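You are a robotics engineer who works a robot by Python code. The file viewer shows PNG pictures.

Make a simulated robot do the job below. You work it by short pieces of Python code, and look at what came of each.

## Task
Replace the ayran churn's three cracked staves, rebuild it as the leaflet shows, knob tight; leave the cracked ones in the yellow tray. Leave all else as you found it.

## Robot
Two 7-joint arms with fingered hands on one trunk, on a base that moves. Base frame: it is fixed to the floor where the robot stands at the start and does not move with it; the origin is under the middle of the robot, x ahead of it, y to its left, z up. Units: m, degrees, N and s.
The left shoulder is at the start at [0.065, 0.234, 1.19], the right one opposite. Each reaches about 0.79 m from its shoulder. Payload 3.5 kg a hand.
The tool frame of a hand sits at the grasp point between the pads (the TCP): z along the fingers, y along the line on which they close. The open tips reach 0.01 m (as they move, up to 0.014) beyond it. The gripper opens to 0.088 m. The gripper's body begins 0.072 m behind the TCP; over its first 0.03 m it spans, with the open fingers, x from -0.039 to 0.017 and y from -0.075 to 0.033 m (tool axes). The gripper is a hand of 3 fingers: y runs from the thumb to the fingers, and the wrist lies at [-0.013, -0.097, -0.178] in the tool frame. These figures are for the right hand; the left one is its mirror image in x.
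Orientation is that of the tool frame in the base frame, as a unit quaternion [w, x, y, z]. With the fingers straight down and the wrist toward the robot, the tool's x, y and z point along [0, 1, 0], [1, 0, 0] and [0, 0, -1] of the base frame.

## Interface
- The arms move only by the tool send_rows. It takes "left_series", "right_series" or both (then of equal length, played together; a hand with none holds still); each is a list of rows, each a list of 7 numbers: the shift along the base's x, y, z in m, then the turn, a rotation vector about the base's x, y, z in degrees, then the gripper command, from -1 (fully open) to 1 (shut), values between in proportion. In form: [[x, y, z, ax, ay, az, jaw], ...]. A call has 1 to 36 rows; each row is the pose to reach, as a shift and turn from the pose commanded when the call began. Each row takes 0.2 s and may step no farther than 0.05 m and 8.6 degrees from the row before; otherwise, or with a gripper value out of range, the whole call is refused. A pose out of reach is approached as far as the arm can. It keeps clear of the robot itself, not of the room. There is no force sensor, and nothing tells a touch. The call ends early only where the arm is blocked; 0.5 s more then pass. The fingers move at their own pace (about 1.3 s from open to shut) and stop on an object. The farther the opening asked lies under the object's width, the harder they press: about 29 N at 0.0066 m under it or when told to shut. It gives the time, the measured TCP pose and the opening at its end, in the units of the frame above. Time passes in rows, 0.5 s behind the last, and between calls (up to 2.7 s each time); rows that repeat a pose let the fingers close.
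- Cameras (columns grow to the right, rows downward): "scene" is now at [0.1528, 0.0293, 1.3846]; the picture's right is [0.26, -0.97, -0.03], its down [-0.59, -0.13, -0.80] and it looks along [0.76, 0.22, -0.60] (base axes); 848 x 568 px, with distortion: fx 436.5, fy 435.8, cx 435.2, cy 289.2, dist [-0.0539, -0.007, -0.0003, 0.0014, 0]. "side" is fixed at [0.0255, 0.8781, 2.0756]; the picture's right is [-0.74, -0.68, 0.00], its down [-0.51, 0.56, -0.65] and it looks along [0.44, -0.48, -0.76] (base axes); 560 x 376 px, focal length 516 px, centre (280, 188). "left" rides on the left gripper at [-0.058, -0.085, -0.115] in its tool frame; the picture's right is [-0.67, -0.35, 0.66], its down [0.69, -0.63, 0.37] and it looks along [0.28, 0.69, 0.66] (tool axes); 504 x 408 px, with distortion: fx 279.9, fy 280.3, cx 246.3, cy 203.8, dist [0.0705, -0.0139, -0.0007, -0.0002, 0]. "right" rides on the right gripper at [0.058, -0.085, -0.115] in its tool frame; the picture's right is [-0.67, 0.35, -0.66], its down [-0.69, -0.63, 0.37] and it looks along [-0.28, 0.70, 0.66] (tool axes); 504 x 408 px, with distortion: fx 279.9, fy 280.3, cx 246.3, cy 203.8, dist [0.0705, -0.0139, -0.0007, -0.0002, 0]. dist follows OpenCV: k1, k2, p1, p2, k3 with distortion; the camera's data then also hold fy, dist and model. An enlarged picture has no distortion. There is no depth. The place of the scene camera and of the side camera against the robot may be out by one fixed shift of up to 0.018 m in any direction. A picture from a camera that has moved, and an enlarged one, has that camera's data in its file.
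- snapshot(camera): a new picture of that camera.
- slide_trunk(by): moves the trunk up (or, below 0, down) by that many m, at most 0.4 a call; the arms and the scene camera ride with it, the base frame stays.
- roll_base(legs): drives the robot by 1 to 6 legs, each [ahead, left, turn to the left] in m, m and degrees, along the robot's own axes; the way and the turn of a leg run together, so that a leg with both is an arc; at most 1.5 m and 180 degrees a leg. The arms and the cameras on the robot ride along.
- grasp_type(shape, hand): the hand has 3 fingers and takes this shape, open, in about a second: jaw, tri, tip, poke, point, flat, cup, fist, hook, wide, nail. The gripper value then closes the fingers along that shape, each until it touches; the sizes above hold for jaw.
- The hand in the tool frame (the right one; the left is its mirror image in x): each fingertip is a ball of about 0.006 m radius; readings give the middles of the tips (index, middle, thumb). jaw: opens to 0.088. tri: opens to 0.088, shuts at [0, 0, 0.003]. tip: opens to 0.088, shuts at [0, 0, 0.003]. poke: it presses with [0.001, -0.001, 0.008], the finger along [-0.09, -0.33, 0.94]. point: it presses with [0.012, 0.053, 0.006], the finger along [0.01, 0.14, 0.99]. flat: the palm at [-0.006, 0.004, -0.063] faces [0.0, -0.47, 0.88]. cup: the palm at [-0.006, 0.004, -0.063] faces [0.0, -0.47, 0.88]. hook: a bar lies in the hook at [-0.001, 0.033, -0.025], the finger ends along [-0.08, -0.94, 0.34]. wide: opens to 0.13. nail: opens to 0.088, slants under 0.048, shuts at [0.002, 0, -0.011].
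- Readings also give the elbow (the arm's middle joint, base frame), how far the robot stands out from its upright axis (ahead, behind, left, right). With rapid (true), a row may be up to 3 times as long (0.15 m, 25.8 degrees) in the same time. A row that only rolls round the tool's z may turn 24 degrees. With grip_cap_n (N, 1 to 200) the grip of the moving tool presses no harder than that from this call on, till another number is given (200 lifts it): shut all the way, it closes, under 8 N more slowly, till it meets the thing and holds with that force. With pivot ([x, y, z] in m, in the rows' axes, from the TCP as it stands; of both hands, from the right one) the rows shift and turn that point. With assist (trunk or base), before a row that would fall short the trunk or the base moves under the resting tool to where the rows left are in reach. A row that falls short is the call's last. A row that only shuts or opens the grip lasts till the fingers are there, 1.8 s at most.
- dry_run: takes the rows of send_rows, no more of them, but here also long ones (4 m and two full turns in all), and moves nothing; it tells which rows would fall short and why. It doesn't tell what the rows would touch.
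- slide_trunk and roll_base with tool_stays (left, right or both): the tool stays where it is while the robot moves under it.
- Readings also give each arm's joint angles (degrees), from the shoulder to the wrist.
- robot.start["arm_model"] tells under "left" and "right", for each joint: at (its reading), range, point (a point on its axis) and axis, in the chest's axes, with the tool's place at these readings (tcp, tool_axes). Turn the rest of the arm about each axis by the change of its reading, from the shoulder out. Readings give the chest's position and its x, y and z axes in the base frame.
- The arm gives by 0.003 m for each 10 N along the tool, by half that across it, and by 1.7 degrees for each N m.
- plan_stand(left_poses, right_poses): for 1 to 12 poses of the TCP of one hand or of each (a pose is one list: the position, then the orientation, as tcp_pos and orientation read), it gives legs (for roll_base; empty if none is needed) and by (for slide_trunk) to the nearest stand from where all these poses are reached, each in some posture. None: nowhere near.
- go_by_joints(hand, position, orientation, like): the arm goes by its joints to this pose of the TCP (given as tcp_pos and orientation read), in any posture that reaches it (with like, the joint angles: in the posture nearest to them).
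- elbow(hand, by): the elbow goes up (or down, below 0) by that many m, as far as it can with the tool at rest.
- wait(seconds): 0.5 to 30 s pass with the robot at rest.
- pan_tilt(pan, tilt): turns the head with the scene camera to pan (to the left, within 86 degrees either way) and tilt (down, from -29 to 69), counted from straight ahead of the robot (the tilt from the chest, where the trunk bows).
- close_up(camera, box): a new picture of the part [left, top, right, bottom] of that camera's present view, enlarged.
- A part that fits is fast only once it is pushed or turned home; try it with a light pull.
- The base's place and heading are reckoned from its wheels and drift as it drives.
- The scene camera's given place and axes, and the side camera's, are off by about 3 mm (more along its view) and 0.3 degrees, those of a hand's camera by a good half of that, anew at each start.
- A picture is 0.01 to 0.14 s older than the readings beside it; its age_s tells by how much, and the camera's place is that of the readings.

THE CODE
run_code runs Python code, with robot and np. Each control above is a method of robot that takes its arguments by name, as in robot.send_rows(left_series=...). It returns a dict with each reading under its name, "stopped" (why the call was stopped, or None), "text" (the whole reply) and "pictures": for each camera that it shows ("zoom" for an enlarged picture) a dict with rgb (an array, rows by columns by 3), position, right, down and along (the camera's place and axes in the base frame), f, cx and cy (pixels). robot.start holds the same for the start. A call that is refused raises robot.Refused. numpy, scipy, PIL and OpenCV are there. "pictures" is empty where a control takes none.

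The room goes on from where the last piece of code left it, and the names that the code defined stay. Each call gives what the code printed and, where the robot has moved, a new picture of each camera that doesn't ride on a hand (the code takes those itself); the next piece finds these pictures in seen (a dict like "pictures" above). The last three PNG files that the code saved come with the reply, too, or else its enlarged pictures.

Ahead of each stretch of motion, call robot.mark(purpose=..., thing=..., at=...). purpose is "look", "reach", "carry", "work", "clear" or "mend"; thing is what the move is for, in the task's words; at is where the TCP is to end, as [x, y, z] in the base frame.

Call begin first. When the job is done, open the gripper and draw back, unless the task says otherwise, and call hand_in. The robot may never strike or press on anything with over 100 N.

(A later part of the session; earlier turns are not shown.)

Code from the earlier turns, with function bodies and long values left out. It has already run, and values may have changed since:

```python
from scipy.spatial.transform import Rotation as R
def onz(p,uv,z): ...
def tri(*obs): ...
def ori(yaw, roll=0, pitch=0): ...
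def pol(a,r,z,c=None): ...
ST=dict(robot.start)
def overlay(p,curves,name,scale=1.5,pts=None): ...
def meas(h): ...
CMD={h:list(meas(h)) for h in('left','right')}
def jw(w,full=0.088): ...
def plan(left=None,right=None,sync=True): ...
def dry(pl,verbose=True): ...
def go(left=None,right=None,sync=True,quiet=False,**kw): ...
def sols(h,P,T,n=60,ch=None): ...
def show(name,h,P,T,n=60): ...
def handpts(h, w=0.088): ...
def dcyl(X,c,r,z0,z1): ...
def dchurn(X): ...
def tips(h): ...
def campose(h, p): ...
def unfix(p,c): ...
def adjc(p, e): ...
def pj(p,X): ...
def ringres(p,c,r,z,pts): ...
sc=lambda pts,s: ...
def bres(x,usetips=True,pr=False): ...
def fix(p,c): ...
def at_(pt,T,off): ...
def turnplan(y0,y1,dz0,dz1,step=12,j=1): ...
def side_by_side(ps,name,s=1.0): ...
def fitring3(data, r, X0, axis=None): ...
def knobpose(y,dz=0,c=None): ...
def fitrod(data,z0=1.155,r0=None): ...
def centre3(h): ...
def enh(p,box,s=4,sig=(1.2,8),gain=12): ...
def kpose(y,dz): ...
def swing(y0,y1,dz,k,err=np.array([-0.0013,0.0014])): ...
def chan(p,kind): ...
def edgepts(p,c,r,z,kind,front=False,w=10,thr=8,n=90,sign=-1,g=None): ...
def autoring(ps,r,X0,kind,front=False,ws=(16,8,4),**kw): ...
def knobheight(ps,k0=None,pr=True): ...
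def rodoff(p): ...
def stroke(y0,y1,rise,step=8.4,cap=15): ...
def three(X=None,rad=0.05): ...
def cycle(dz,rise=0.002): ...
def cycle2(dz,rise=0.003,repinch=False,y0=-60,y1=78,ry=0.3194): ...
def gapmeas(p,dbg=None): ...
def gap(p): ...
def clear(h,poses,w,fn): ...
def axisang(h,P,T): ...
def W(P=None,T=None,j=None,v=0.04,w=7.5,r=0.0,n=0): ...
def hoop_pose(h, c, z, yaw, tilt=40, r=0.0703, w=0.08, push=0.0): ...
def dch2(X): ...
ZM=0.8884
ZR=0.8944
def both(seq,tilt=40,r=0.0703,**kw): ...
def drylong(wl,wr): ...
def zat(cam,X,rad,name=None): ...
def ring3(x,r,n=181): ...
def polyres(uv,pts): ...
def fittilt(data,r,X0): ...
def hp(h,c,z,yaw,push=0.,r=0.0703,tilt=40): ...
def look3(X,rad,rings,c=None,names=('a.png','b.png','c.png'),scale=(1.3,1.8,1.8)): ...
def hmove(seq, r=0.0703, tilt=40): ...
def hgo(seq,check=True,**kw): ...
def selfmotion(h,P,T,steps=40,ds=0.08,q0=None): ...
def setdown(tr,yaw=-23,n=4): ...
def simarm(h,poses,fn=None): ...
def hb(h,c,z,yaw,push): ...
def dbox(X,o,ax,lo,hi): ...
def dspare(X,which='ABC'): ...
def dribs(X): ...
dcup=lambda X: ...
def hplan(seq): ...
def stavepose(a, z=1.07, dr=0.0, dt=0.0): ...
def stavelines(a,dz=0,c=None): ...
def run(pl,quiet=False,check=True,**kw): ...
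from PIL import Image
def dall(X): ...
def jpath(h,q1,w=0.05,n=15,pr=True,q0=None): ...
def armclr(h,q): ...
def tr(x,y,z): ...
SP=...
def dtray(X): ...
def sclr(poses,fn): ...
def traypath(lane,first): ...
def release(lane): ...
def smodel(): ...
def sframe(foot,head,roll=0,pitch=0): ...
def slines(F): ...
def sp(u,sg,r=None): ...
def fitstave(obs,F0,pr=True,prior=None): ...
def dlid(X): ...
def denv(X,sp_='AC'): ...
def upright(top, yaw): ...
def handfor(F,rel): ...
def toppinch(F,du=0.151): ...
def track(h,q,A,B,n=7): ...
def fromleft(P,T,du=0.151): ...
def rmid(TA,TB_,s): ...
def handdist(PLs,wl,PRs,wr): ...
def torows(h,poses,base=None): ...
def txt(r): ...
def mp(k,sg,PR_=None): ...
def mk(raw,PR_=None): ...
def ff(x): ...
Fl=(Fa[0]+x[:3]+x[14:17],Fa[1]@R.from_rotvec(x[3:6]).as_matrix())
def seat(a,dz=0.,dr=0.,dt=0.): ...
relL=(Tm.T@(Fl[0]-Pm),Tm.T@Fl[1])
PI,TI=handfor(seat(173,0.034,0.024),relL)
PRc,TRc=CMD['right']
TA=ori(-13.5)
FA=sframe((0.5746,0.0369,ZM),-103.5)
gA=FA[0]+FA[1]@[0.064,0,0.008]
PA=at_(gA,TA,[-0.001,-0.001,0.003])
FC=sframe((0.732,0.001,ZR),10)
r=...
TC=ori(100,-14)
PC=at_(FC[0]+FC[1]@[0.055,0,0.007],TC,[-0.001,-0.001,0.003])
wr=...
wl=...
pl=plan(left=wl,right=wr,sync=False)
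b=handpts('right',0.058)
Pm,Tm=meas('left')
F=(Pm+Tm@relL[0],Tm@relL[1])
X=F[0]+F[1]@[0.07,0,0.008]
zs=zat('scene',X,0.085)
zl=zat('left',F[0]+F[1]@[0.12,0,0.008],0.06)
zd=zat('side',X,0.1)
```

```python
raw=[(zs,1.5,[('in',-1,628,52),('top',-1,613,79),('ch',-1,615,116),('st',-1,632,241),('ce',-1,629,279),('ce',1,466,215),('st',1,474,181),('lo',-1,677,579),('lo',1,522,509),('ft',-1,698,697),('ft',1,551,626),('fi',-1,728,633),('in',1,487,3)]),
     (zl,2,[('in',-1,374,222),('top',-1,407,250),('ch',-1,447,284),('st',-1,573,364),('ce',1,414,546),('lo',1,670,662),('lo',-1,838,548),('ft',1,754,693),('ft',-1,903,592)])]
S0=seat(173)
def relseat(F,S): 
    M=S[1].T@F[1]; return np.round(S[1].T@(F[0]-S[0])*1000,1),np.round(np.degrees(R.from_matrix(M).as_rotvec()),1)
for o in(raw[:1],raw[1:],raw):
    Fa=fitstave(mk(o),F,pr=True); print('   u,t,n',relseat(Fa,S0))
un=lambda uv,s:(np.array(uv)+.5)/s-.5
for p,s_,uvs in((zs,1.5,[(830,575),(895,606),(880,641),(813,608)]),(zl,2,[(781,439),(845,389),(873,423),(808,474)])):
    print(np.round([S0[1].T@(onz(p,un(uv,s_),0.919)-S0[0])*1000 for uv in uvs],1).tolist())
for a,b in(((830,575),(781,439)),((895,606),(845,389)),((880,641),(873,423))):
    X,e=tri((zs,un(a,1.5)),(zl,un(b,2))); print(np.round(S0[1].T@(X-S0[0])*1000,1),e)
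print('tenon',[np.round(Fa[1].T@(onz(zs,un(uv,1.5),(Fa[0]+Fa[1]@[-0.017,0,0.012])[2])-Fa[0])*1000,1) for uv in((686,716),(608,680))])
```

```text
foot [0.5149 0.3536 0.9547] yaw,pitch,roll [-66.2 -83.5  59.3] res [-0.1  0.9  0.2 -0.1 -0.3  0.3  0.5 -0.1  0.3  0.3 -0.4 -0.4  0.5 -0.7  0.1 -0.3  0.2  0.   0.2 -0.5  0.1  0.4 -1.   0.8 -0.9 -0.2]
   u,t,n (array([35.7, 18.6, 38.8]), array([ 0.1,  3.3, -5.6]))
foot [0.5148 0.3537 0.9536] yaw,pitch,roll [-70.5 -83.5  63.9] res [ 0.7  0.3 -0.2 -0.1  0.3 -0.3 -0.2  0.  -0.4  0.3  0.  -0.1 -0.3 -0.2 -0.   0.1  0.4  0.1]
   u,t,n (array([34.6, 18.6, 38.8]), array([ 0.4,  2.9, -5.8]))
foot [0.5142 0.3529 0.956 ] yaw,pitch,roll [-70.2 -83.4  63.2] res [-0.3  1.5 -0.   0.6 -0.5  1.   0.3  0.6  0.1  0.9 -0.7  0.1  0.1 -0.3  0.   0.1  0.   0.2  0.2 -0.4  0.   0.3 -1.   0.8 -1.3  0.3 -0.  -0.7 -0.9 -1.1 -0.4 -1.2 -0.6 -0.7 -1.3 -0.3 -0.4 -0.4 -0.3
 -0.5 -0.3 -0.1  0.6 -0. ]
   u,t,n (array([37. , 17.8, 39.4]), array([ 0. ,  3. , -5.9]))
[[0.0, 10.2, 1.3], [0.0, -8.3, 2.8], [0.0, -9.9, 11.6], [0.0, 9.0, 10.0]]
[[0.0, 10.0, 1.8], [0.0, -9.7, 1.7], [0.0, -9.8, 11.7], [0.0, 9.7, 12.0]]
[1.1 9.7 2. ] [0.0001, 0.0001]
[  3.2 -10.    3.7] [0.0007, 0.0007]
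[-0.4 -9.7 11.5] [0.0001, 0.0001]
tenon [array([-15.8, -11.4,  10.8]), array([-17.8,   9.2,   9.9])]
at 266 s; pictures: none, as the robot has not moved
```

```python
F1=fitstave(mk(raw[:1]),F,False); F2=fitstave(mk(raw[1:]),F,False); Fa=((F1[0]+F2[0])/2,rmid(F1[1],F2[1],.5))
relC=(CMD['left'][1].T@(Fa[0]-CMD['left'][0]),CMD['left'][1].T@Fa[1])   # against the commanded pose
P1,T1=handfor(seat(173,0.032,0.021),relC); P2,T2=handfor(seat(173,0.029,0.007),relC)
pl=plan(left=[W(P1,T1,v=0.008,w=2.5,r=0.004),W(P2,T2,v=0.007)]); print(len(pl['left']),simarm('left',pl['left']))
robot.mark(purpose='carry',thing='new stave into the gap',at=[float(v) for v in P2])
run(pl); print(ST['left_fingertips'])
F=seat(173,0.029,0.007); X=F[0]+F[1]@[0.07,0,0.008]
zs=zat('scene',X,0.085); overlay(zs,slines(F),'b.png',1.5); zl=zat('left',F[0]+F[1]@[0.12,0,0.008],0.06); overlay(zl,slines(F),'c.png',2); zf=zat('scene',F[0],0.035,'a.png')
```

```text
5 (0.141, array([ 123.,  104., -103.,  140.,   96.,  -65.,   81.]))
left P [0.5423 0.3269 1.1013] err mm [-0.1  0.5 -1.4] deg [0.1 0.1 0.3] w 0.0042 q [122.3, 103.7, -102.5, 140.7, 96.4, -65.6, 81.7] elb [0.2596, 0.5917, 1.2992]
right P [0.7698 0.008  0.9645] err mm [-0.2 -0.7  2.2] deg [ 0.1 -0.3 -0.1] w 0.0555 q [79.7, 32.8, -55.1, 52.3, 127.6, -81.6, -54.3] elb [0.4933, -0.2212, 1.133]
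[[-0.0043, 0.0061, 0.0027], [0.0106, 0.0067, 0.0042], [0.0003, -0.0107, 0.0014]]
at 267 s; pictures: scene, side, b.png, c.png, a.png
```

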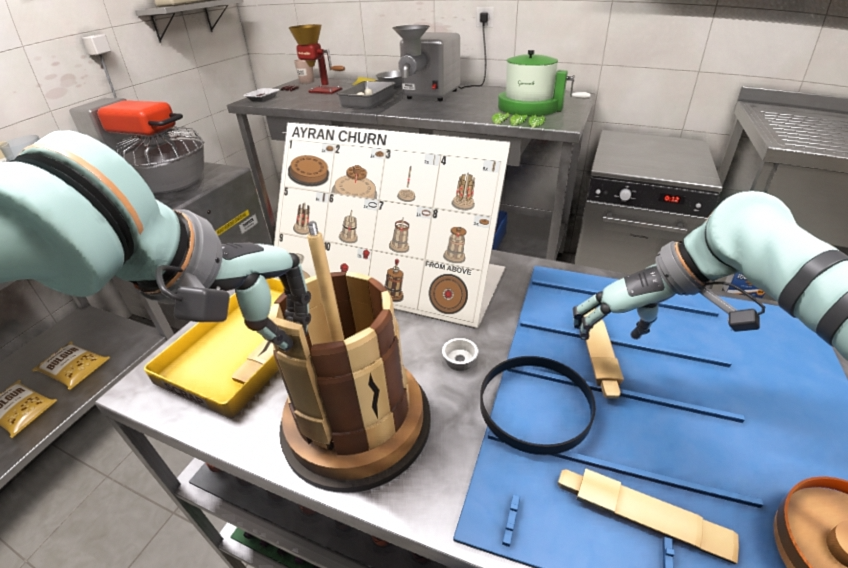

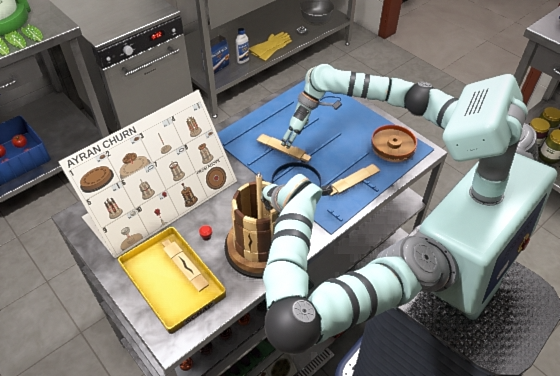

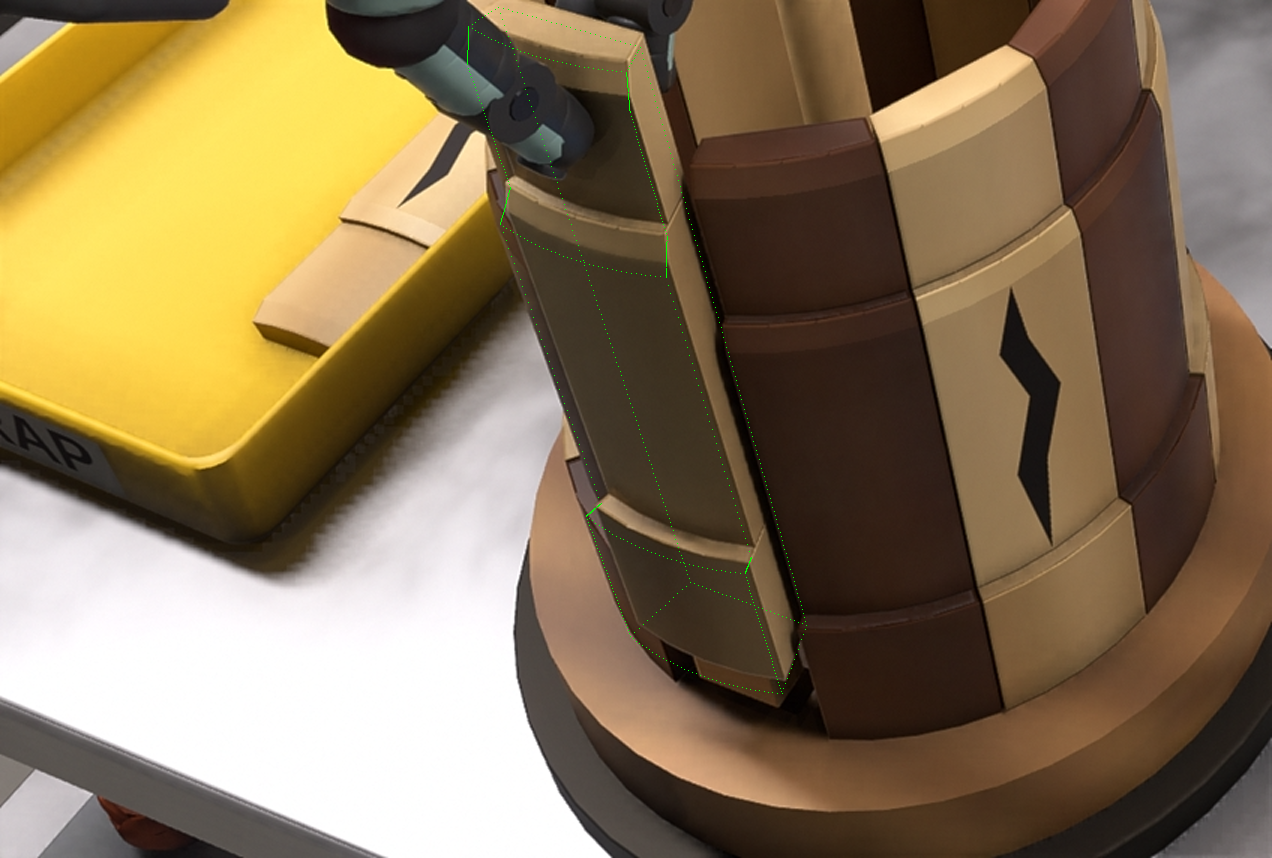

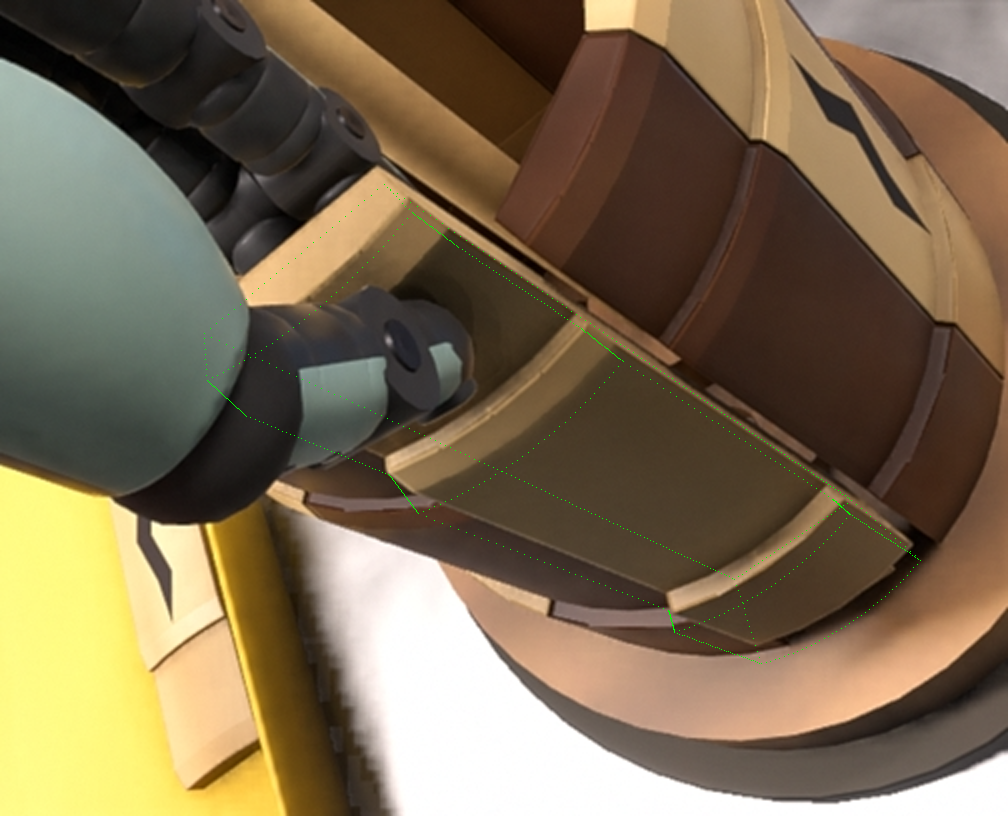

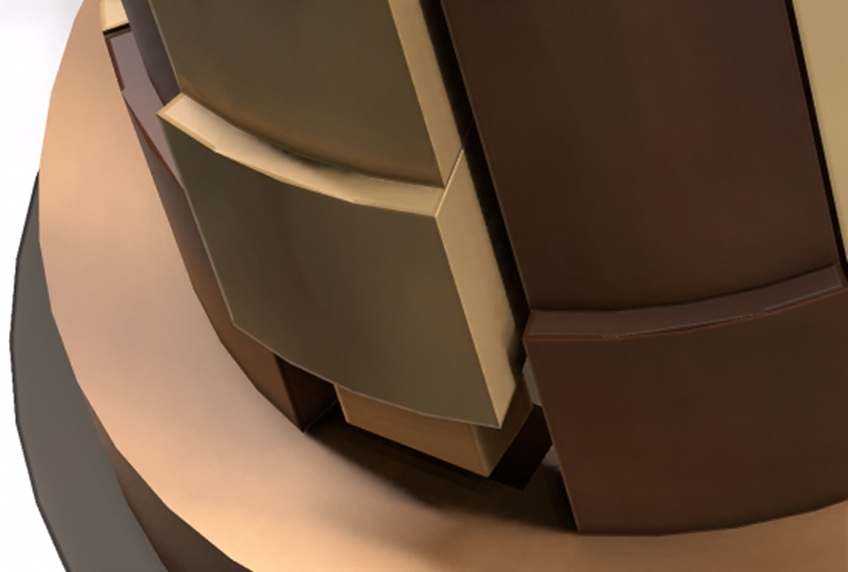

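```python
raw=[(zs,1.5,[('in',-1,644,33),('top',-1,628,58),('ch',-1,629,95),('st',-1,665,223),('ce',-1,666,262),('ce',1,509,207),('st',1,513,176),('lo',-1,748,563),('lo',1,595,505),('ft',-1,786,679),('ft',1,641,623)]),
     (zl,2,[('in',-1,378,166),('top',-1,410,197),('ch',-1,448,229),('st',-1,575,311),('ce',1,415,492),('lo',1,673,611),('lo',-1,842,497),('ft',1,757,645),('ft',-1,910,547)])]
for o in(raw[:1],raw[1:]):
    Fa=fitstave(mk(o),F,pr=True); print('   u,t,n',relseat(Fa,S0), 'top',np.round(S0[1].T@(Fa[0]+Fa[1]@[.165,0,0]-S0[0])*1000,1))
# the neighbours' corners in the same pictures
for p,s_,uv,z in((zs,1.5,(830,738),.919),(zs,1.5,(676,680),.919),(zl,2,(496,217),1.084),(zl,2,(935,541),.919),(zf,1,(578,531),.919),(zf,1,(305,431),.919),(zf,1,(524,489),.919)): print(np.round(S0[1].T@(onz(p,un(uv,s_),z)-S0[0])*1000,1))
```

```text
foot [0.5429 0.33   0.9508] yaw,pitch,roll [ 14.2 -89.6 -22. ] res [-0.7  0.7 -0.   0.   0.3  0.4  0.4 -0.3  0.1 -0.2 -0.8  0.1  0.1 -0.9  0.2 -0.3  0.6 -0.1 -0.2  0.4 -0.2  0.2]
   u,t,n (array([31.8, -1.4,  8.1]), array([-0.8,  0.3,  0.1])) top [196.8  -1.1   7.1]
foot [0.5439 0.3303 0.9495] yaw,pitch,roll [-22.7 -89.8  15.5] res [ 0.6  0.4 -0.3 -0.3  0.4 -0.2 -0.1  0.  -0.4  0.1 -0.1  0.  -0.2  0.3  0.2 -0.   0.1 -0.3]
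   u,t,n (array([30.5, -1.1,  7.1]), array([-0.2,  0.2, -0.1])) top [195.5  -1.2   6.5]
[  0.  -19.5  14.2]
[ 0.  20.1 14.4]
[165.  -16.6  -1. ]
[  0.  -20.1  13.1]
[  0.  -19.2  14.2]
[ 0.  19.6 14.7]
[  0.  -10.   11.7]
at 267 s; pictures: none, as the robot has not moved
```

```python
P=CMD['left'][0].copy(); mv=lambda u,t,n,S=None:(S or S0)[1]@np.array([u,t,n])/1000
robot.mark(purpose='carry',thing='new stave into its mortise',at=[float(v) for v in P+mv(-31,1,-7)])
go(left=[W(P+mv(-3,1.1,-7),v=0.004),W(P+mv(-16,1.1,-7),v=0.004)]); print(ST['left_fingertips'])
F=seat(173,0.015,0.0); zs=zat('scene',X,0.085); overlay(zs,slines(F),'b.png',1.5); zl=zat('left',F[0]+F[1]@[0.12,0,0.008],0.06); overlay(zl,slines(F),'c.png',2); zf=zat('scene',F[0],0.035,'a.png')
```

```text
left P [0.5497 0.3271 1.0887] err mm [0.2 0.5 2. ] deg [0.1 0.  0.3] w 0.0044 q [119.6, 102.0, -103.2, 139.9, 92.0, -63.1, 82.6] elb [0.2676, 0.588, 1.2974]
right P [0.7692 0.0073 0.9646] err mm [-0.8 -1.4  2.3] deg [ 0.2 -0.3 -0. ] w 0.0555 q [79.8, 32.6, -55.1, 51.9, 127.7, -81.7, -54.5] elb [0.4957, -0.2222, 1.1322]
[[-0.0043, 0.0061, 0.0027], [0.0097, 0.007, 0.0044], [0.0013, -0.0108, 0.002]]
at 269 s; pictures: scene, side, b.png, c.png, a.png
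```

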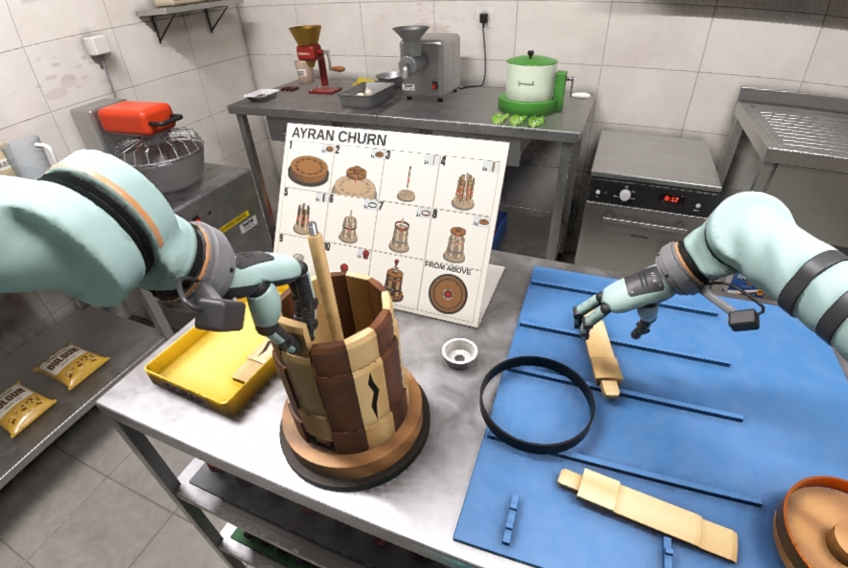

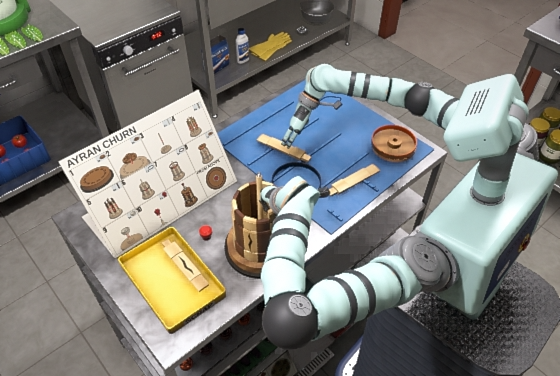

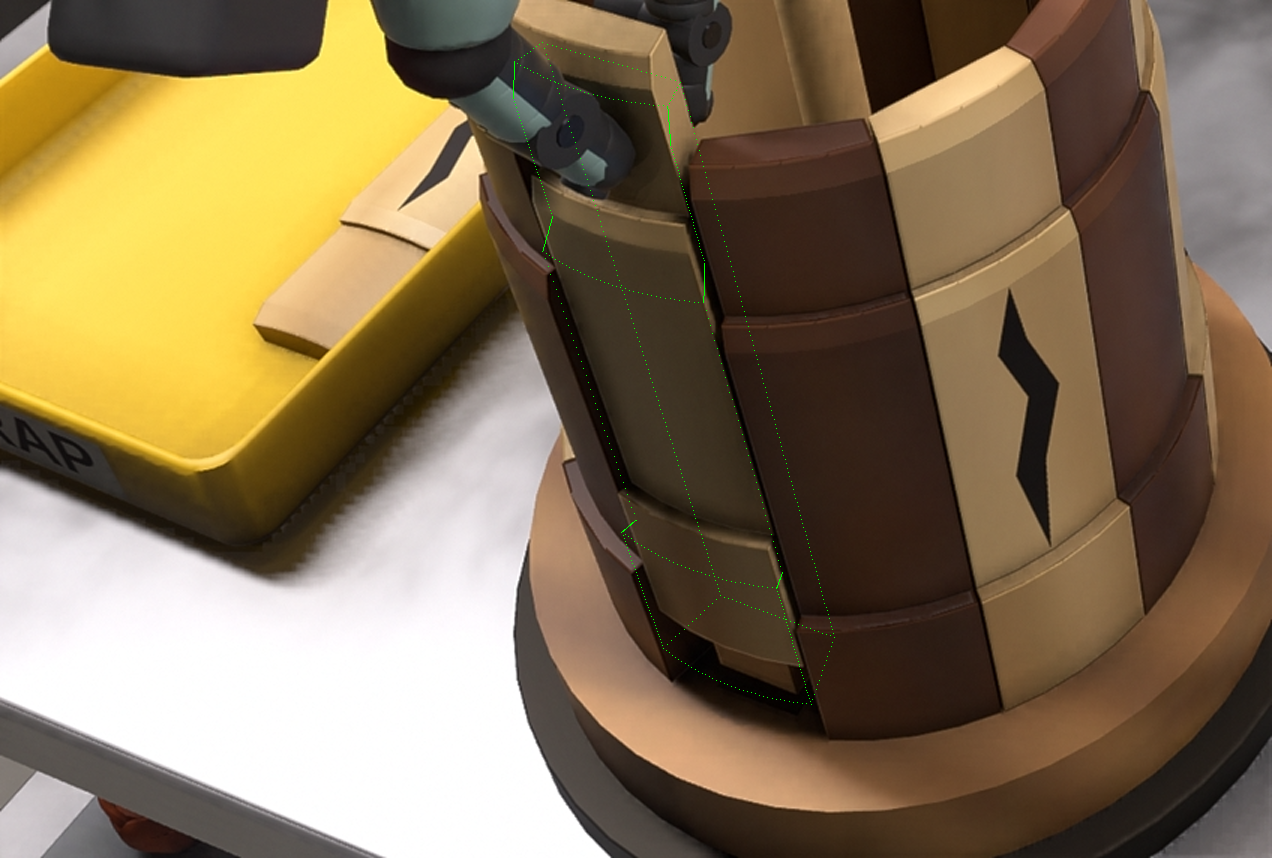

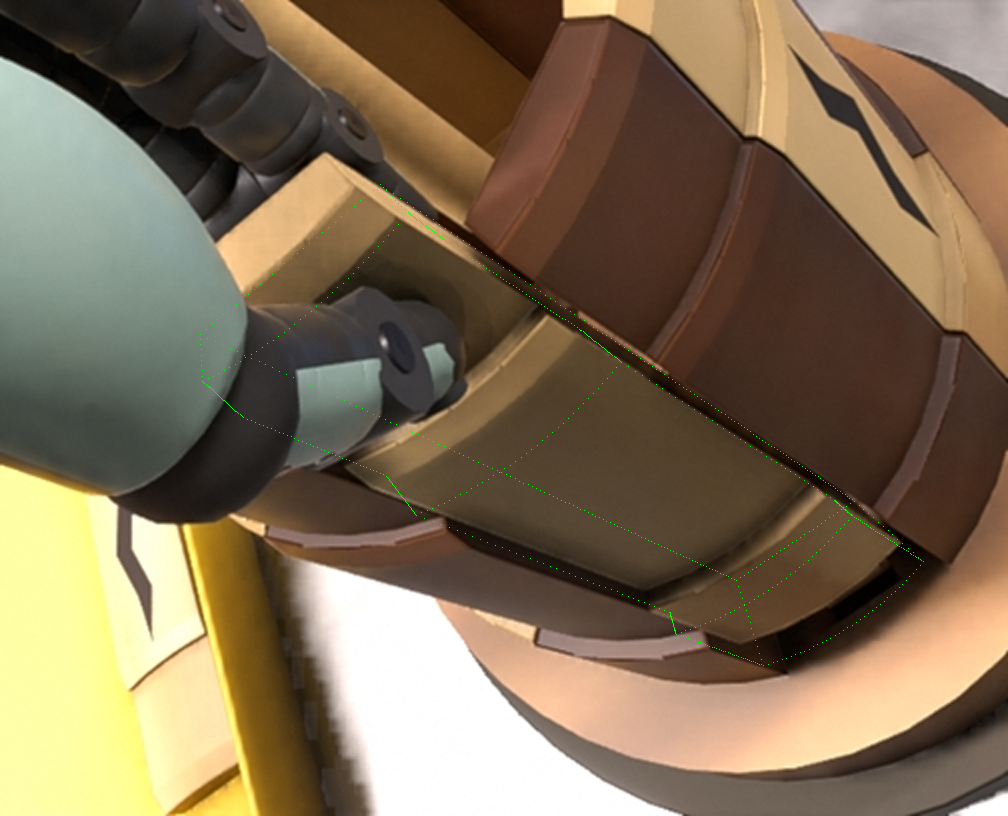

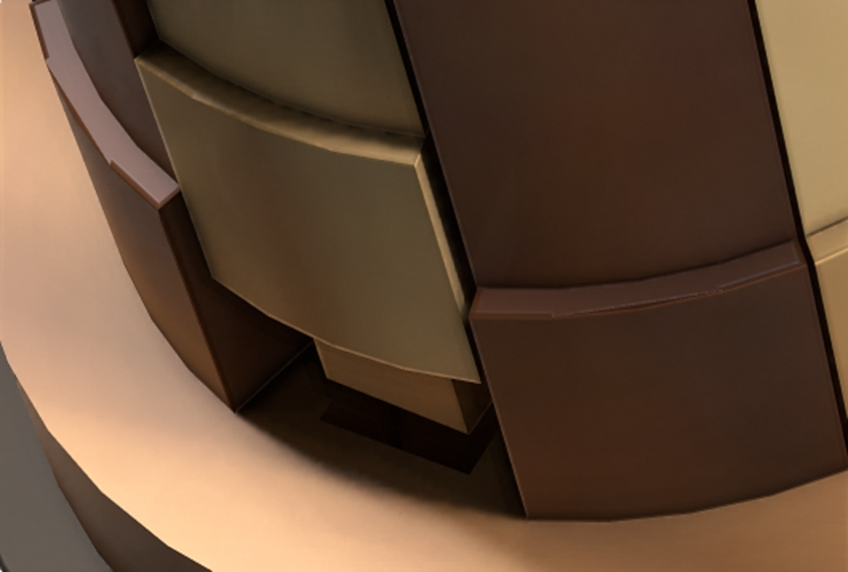

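```python
raw=[(zs,1.5,[('in',-1,664,29),('top',-1,649,55),('ch',-1,650,93),('st',-1,687,217),('ce',-1,688,256),('ce',1,535,203),('st',1,537,173),('lo',-1,768,546),('lo',1,618,493),('ft',-1,803,667),('ft',1,661,611)]),
     (zl,2,[('in',-1,325,151),('top',-1,357,186),('ch',-1,400,220),('st',-1,539,305),('ce',1,374,487),('lo',1,651,606),('lo',-1,827,494),('ft',1,742,643),('ft',-1,900,545)])]
for o in(raw[:1],raw[1:]):
    Fa=fitstave(mk(o),F,pr=True); print('   u,t,n',relseat(Fa,S0), 'top',np.round(S0[1].T@(Fa[0]+Fa[1]@[.165,0,0]-S0[0])*1000,1),'tip',np.round(S0[1].T@(Fa[0]+Fa[1]@[-.022,0,0]-S0[0])*1000,1))
for uv in((468,472),(320,420),(497,427)): print(np.round(S0[1].T@(onz(zf,uv,.919)-S0[0])*1000,1))
z2=zat('scene',S0[0]+mv(6,0,7),0.024); im=np.asarray(z2['rgb']).astype(float); Image.fromarray((255*(im/255)**0.5).astype('uint8')).resize((1272,852),Image.BICUBIC).save('a.png')
zd=zat('side',X,0.1,'b.png')
```

```text
foot [0.5507 0.3308 0.9442] yaw,pitch,roll [ 49.2 -89.5 -56.9] res [-0.4  1.1  0.1  0.2  0.5  0.2  0.2 -0.4 -0.1 -0.5 -1.  -0.   0.1 -1.1 -0.   0.5  0.3  0.2 -0.  -0.3 -0.   0.1]
   u,t,n (array([25.2,  0.3,  0.4]), array([-0.7,  0.3,  0.4])) top [190.2   1.4  -0.3] tip [3.2 0.1 0.5]
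foot [0.5506 0.3297 0.9431] yaw,pitch,roll [ 71.1 -89.7 -79.7] res [ 0.8  0.6 -0.2 -0.4  0.2 -0.3 -0.2 -0.1 -0.5  0.1  0.1  0.4 -0.3  0.5  0.1 -0.3  0.2 -0.3]
   u,t,n (array([24.1, -0.8,  0.4]), array([-1.7,  0.1,  0.3])) top [189.1   0.2   0.2] tip [ 2.1 -1.   0.4]
[ 0.  -9.8 11.7]
[ 0.  10.5 12.2]
[ 0.  -9.7  5.4]
at 269 s; pictures: a.png, b.png
```

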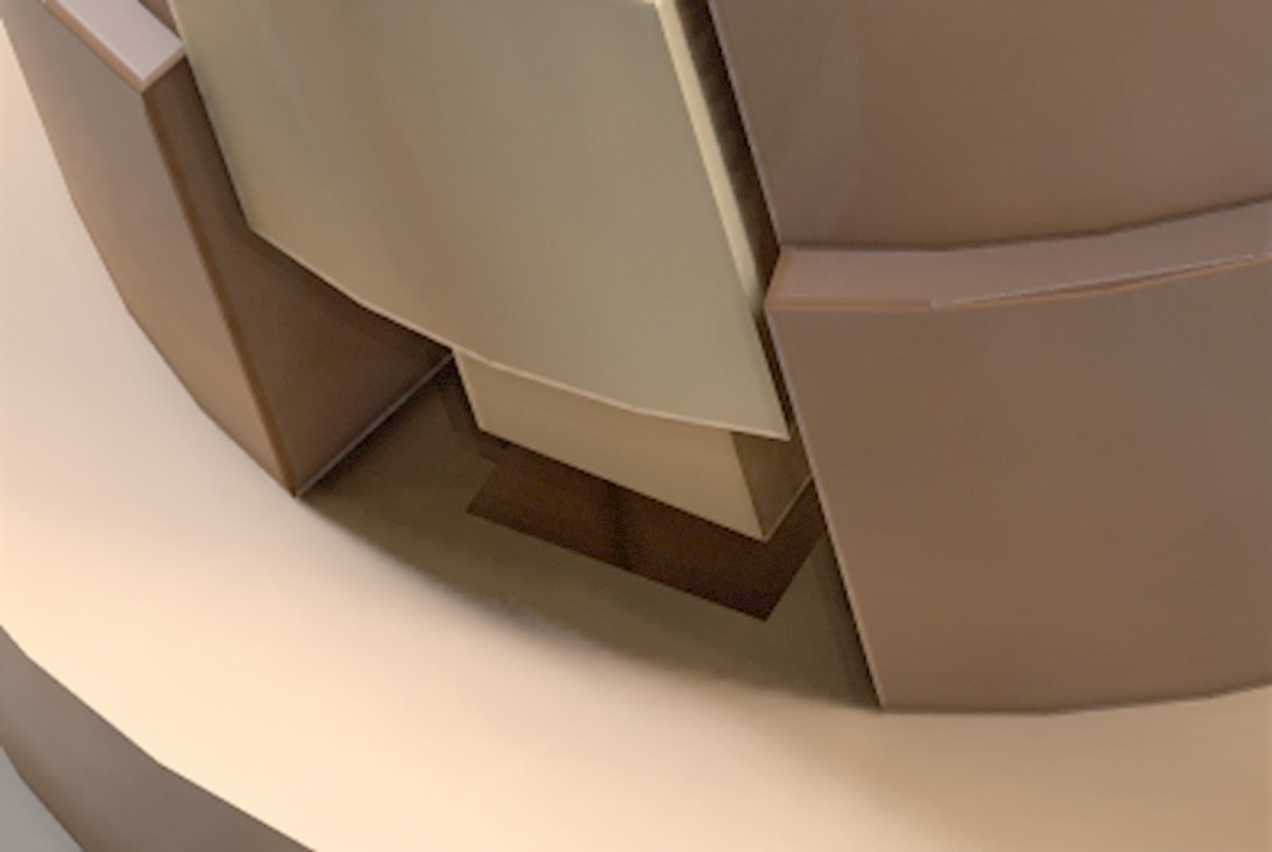

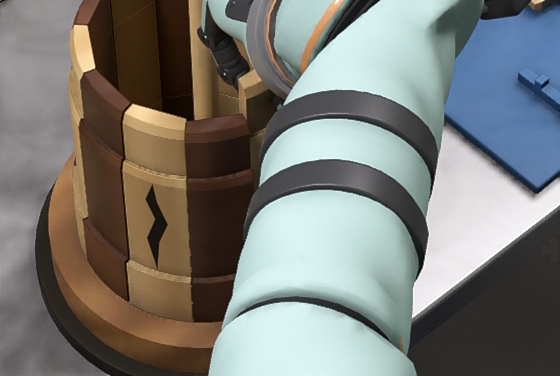

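```python
zt=zat('right',FC[0]+FC[1]@[-0.005,0,0.007],0.022); overlay(zt,slines(FC),'a.png',2)
zt2=zat('scene',FA[0]+FA[1]@[-0.008,0,0.007],0.024,'b.png')
zt3=zat('scene',FC[0]+FC[1]@[-0.008,0,0.007],0.028,'c.png')
```

```text
at 269 s; pictures: a.png, b.png, c.png
```

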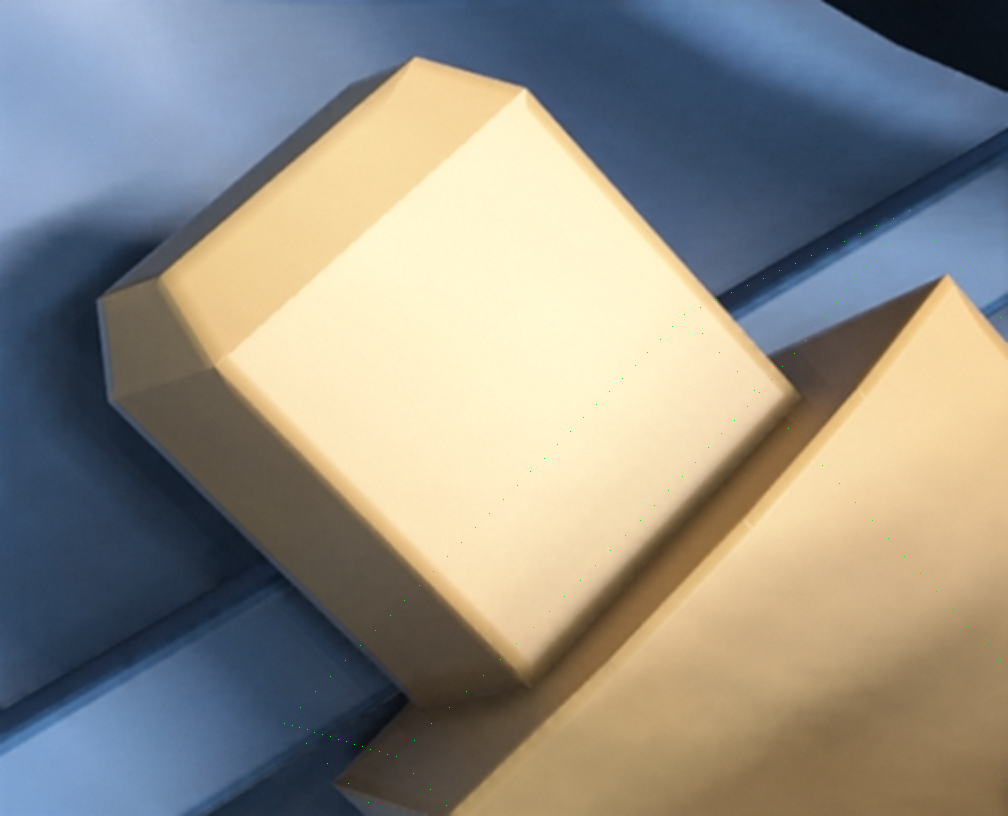

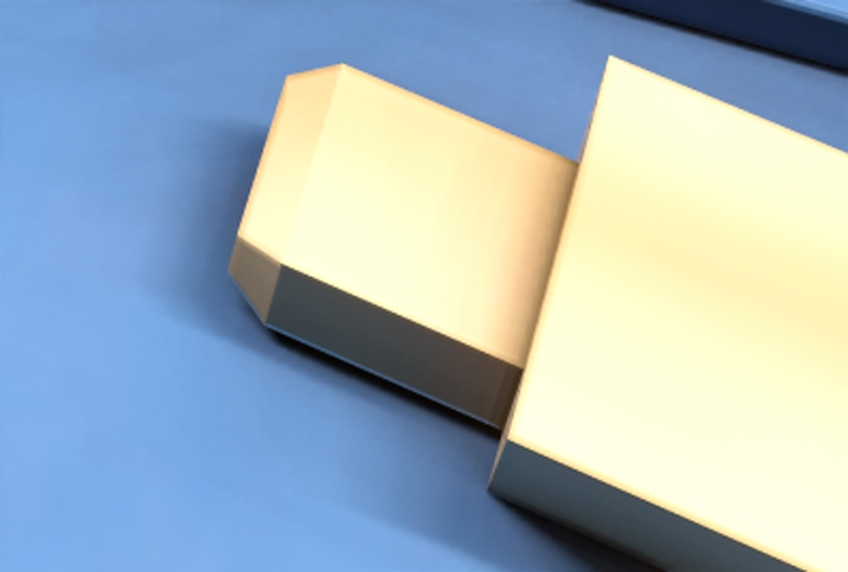

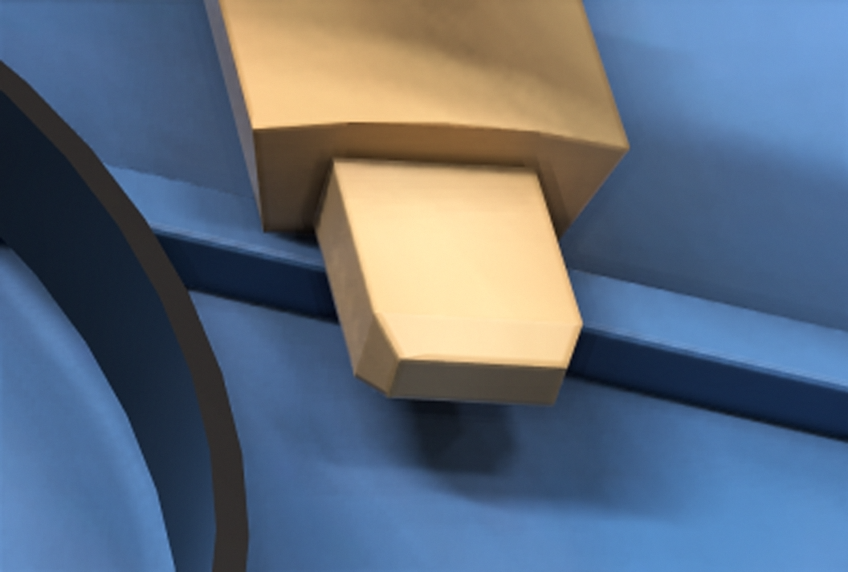

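```python
P=CMD['left'][0].copy()
robot.mark(purpose='mend',thing='new stave: tenon onto its mortise',at=[float(v) for v in P+mv(-5,0,2.5)])
go(left=[W(P+mv(6,0,0.5),v=0.006),W(P+mv(6,-0.3,2.5),v=0.004),W(P+mv(-5,-0.3,2.5),v=0.003)]); print(ST['left_fingertips'])
def bright(p,name,g=0.55,s=1.5):
    im=np.asarray(p['rgb']).astype(float); Image.fromarray((255*(im/255)**g).astype('uint8')).resize((int(im.shape[1]*s),int(im.shape[0]*s)),Image.BICUBIC).save(name)
z2=zat('scene',S0[0]+mv(6,0,7),0.024); bright(z2,'a.png')
F=seat(173,0.016,0.002); zs=zat('scene',X,0.085); overlay(zs,slines(F),'b.png',1.5)
```

```text
left P [0.5464 0.3279 1.0835] err mm [-0.6  1.3  1.8] deg [0.1 0.  0.4] w 0.0051 q [118.7, 102.6, -103.2, 140.7, 90.7, -62.7, 83.0] elb [0.2674, 0.5891, 1.298]
right P [0.7692 0.0075 0.9646] err mm [-0.8 -1.2  2.3] deg [ 0.2 -0.3 -0. ] w 0.0555 q [79.8, 32.6, -55.1, 51.8, 127.7, -81.7, -54.5] elb [0.4957, -0.2222, 1.1322]
[[-0.0038, 0.0054, 0.003], [0.0088, 0.0055, 0.002], [0.0002, -0.0102, 0.0017]]
at 270 s; pictures: scene, side, a.png, b.png
```

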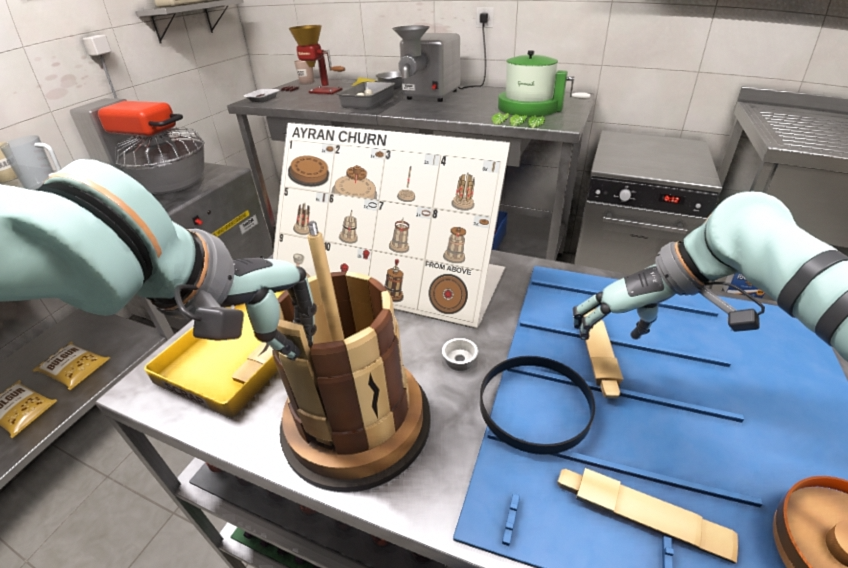

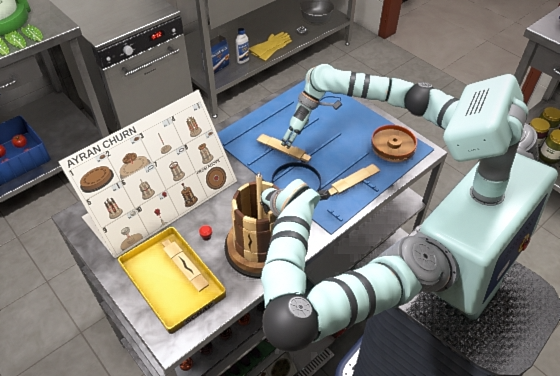

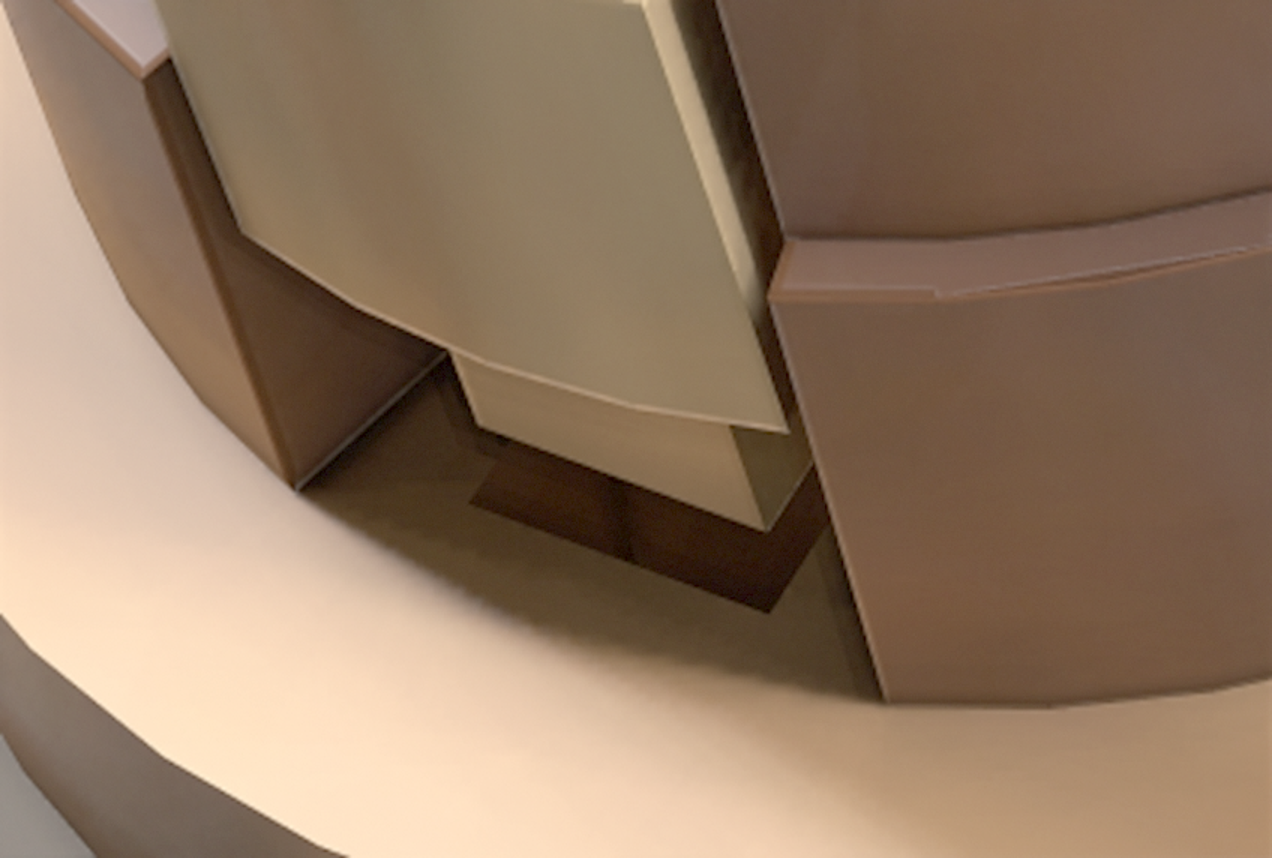

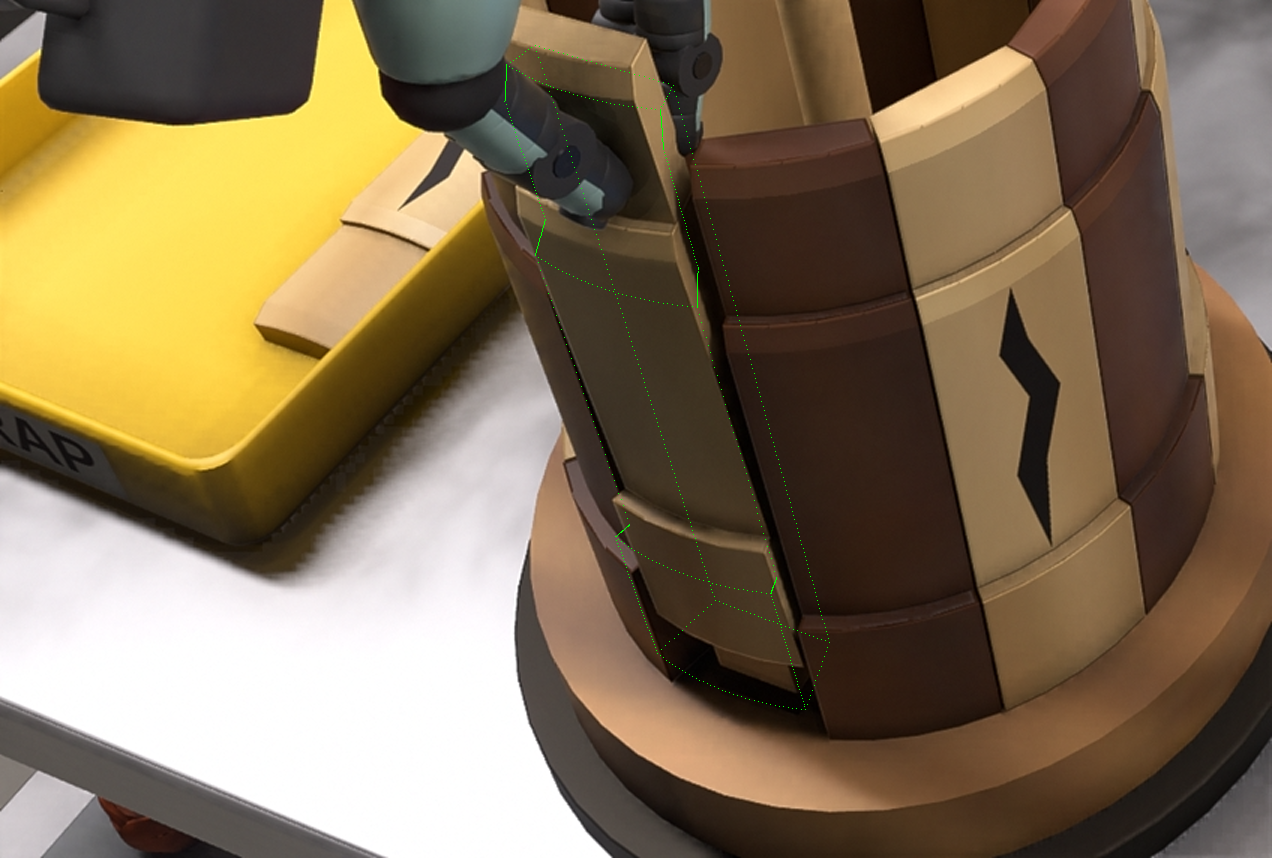

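```python
P,T=CMD['left'][0].copy(),CMD['left'][1].copy()
rot=lambda v,S=None:R.from_rotvec(np.radians((S or S0)[1]@np.array(v,float))).as_matrix()
robot.mark(purpose='mend',thing='new stave: tenon onto its mortise',at=[float(v) for v in P+mv(10,0,0)])
go(left=[W(P+mv(8,0,0),v=0.005),W(P+mv(8,-0.5,-0.7),rot([0,1.2,0])@T,n=1)]); print(ST['left_fingertips'])
z2=zat('scene',S0[0]+mv(6,0,7),0.024); bright(z2,'a.png')
F=seat(173,0.028,0.002); zs=zat('scene',X,0.085); overlay(zs,slines(F),'b.png',1.5); zl=zat('left',F[0]+F[1]@[0.12,0,0.008],0.06); overlay(zl,slines(F),'c.png',2)
```

```text
left P [0.5487 0.3265 1.0878] err mm [ 1.1  0.5 -1.9] deg [0.2 0.  0.4] w 0.0048 q [119.5, 101.9, -102.6, 139.6, 94.1, -64.1, 81.9] elb [0.2688, 0.5899, 1.2977]
right P [0.7692 0.0075 0.965 ] err mm [-0.8 -1.2  2.7] deg [ 0.1 -0.3 -0.1] w 0.0555 q [79.8, 32.8, -55.1, 52.2, 127.6, -81.6, -54.3] elb [0.4959, -0.2215, 1.1328]
[[-0.0038, 0.0054, 0.003], [0.008, 0.0064, 0.0031], [0.0002, -0.0102, 0.0017]]
at 271 s; pictures: scene, side, a.png, b.png, c.png
```

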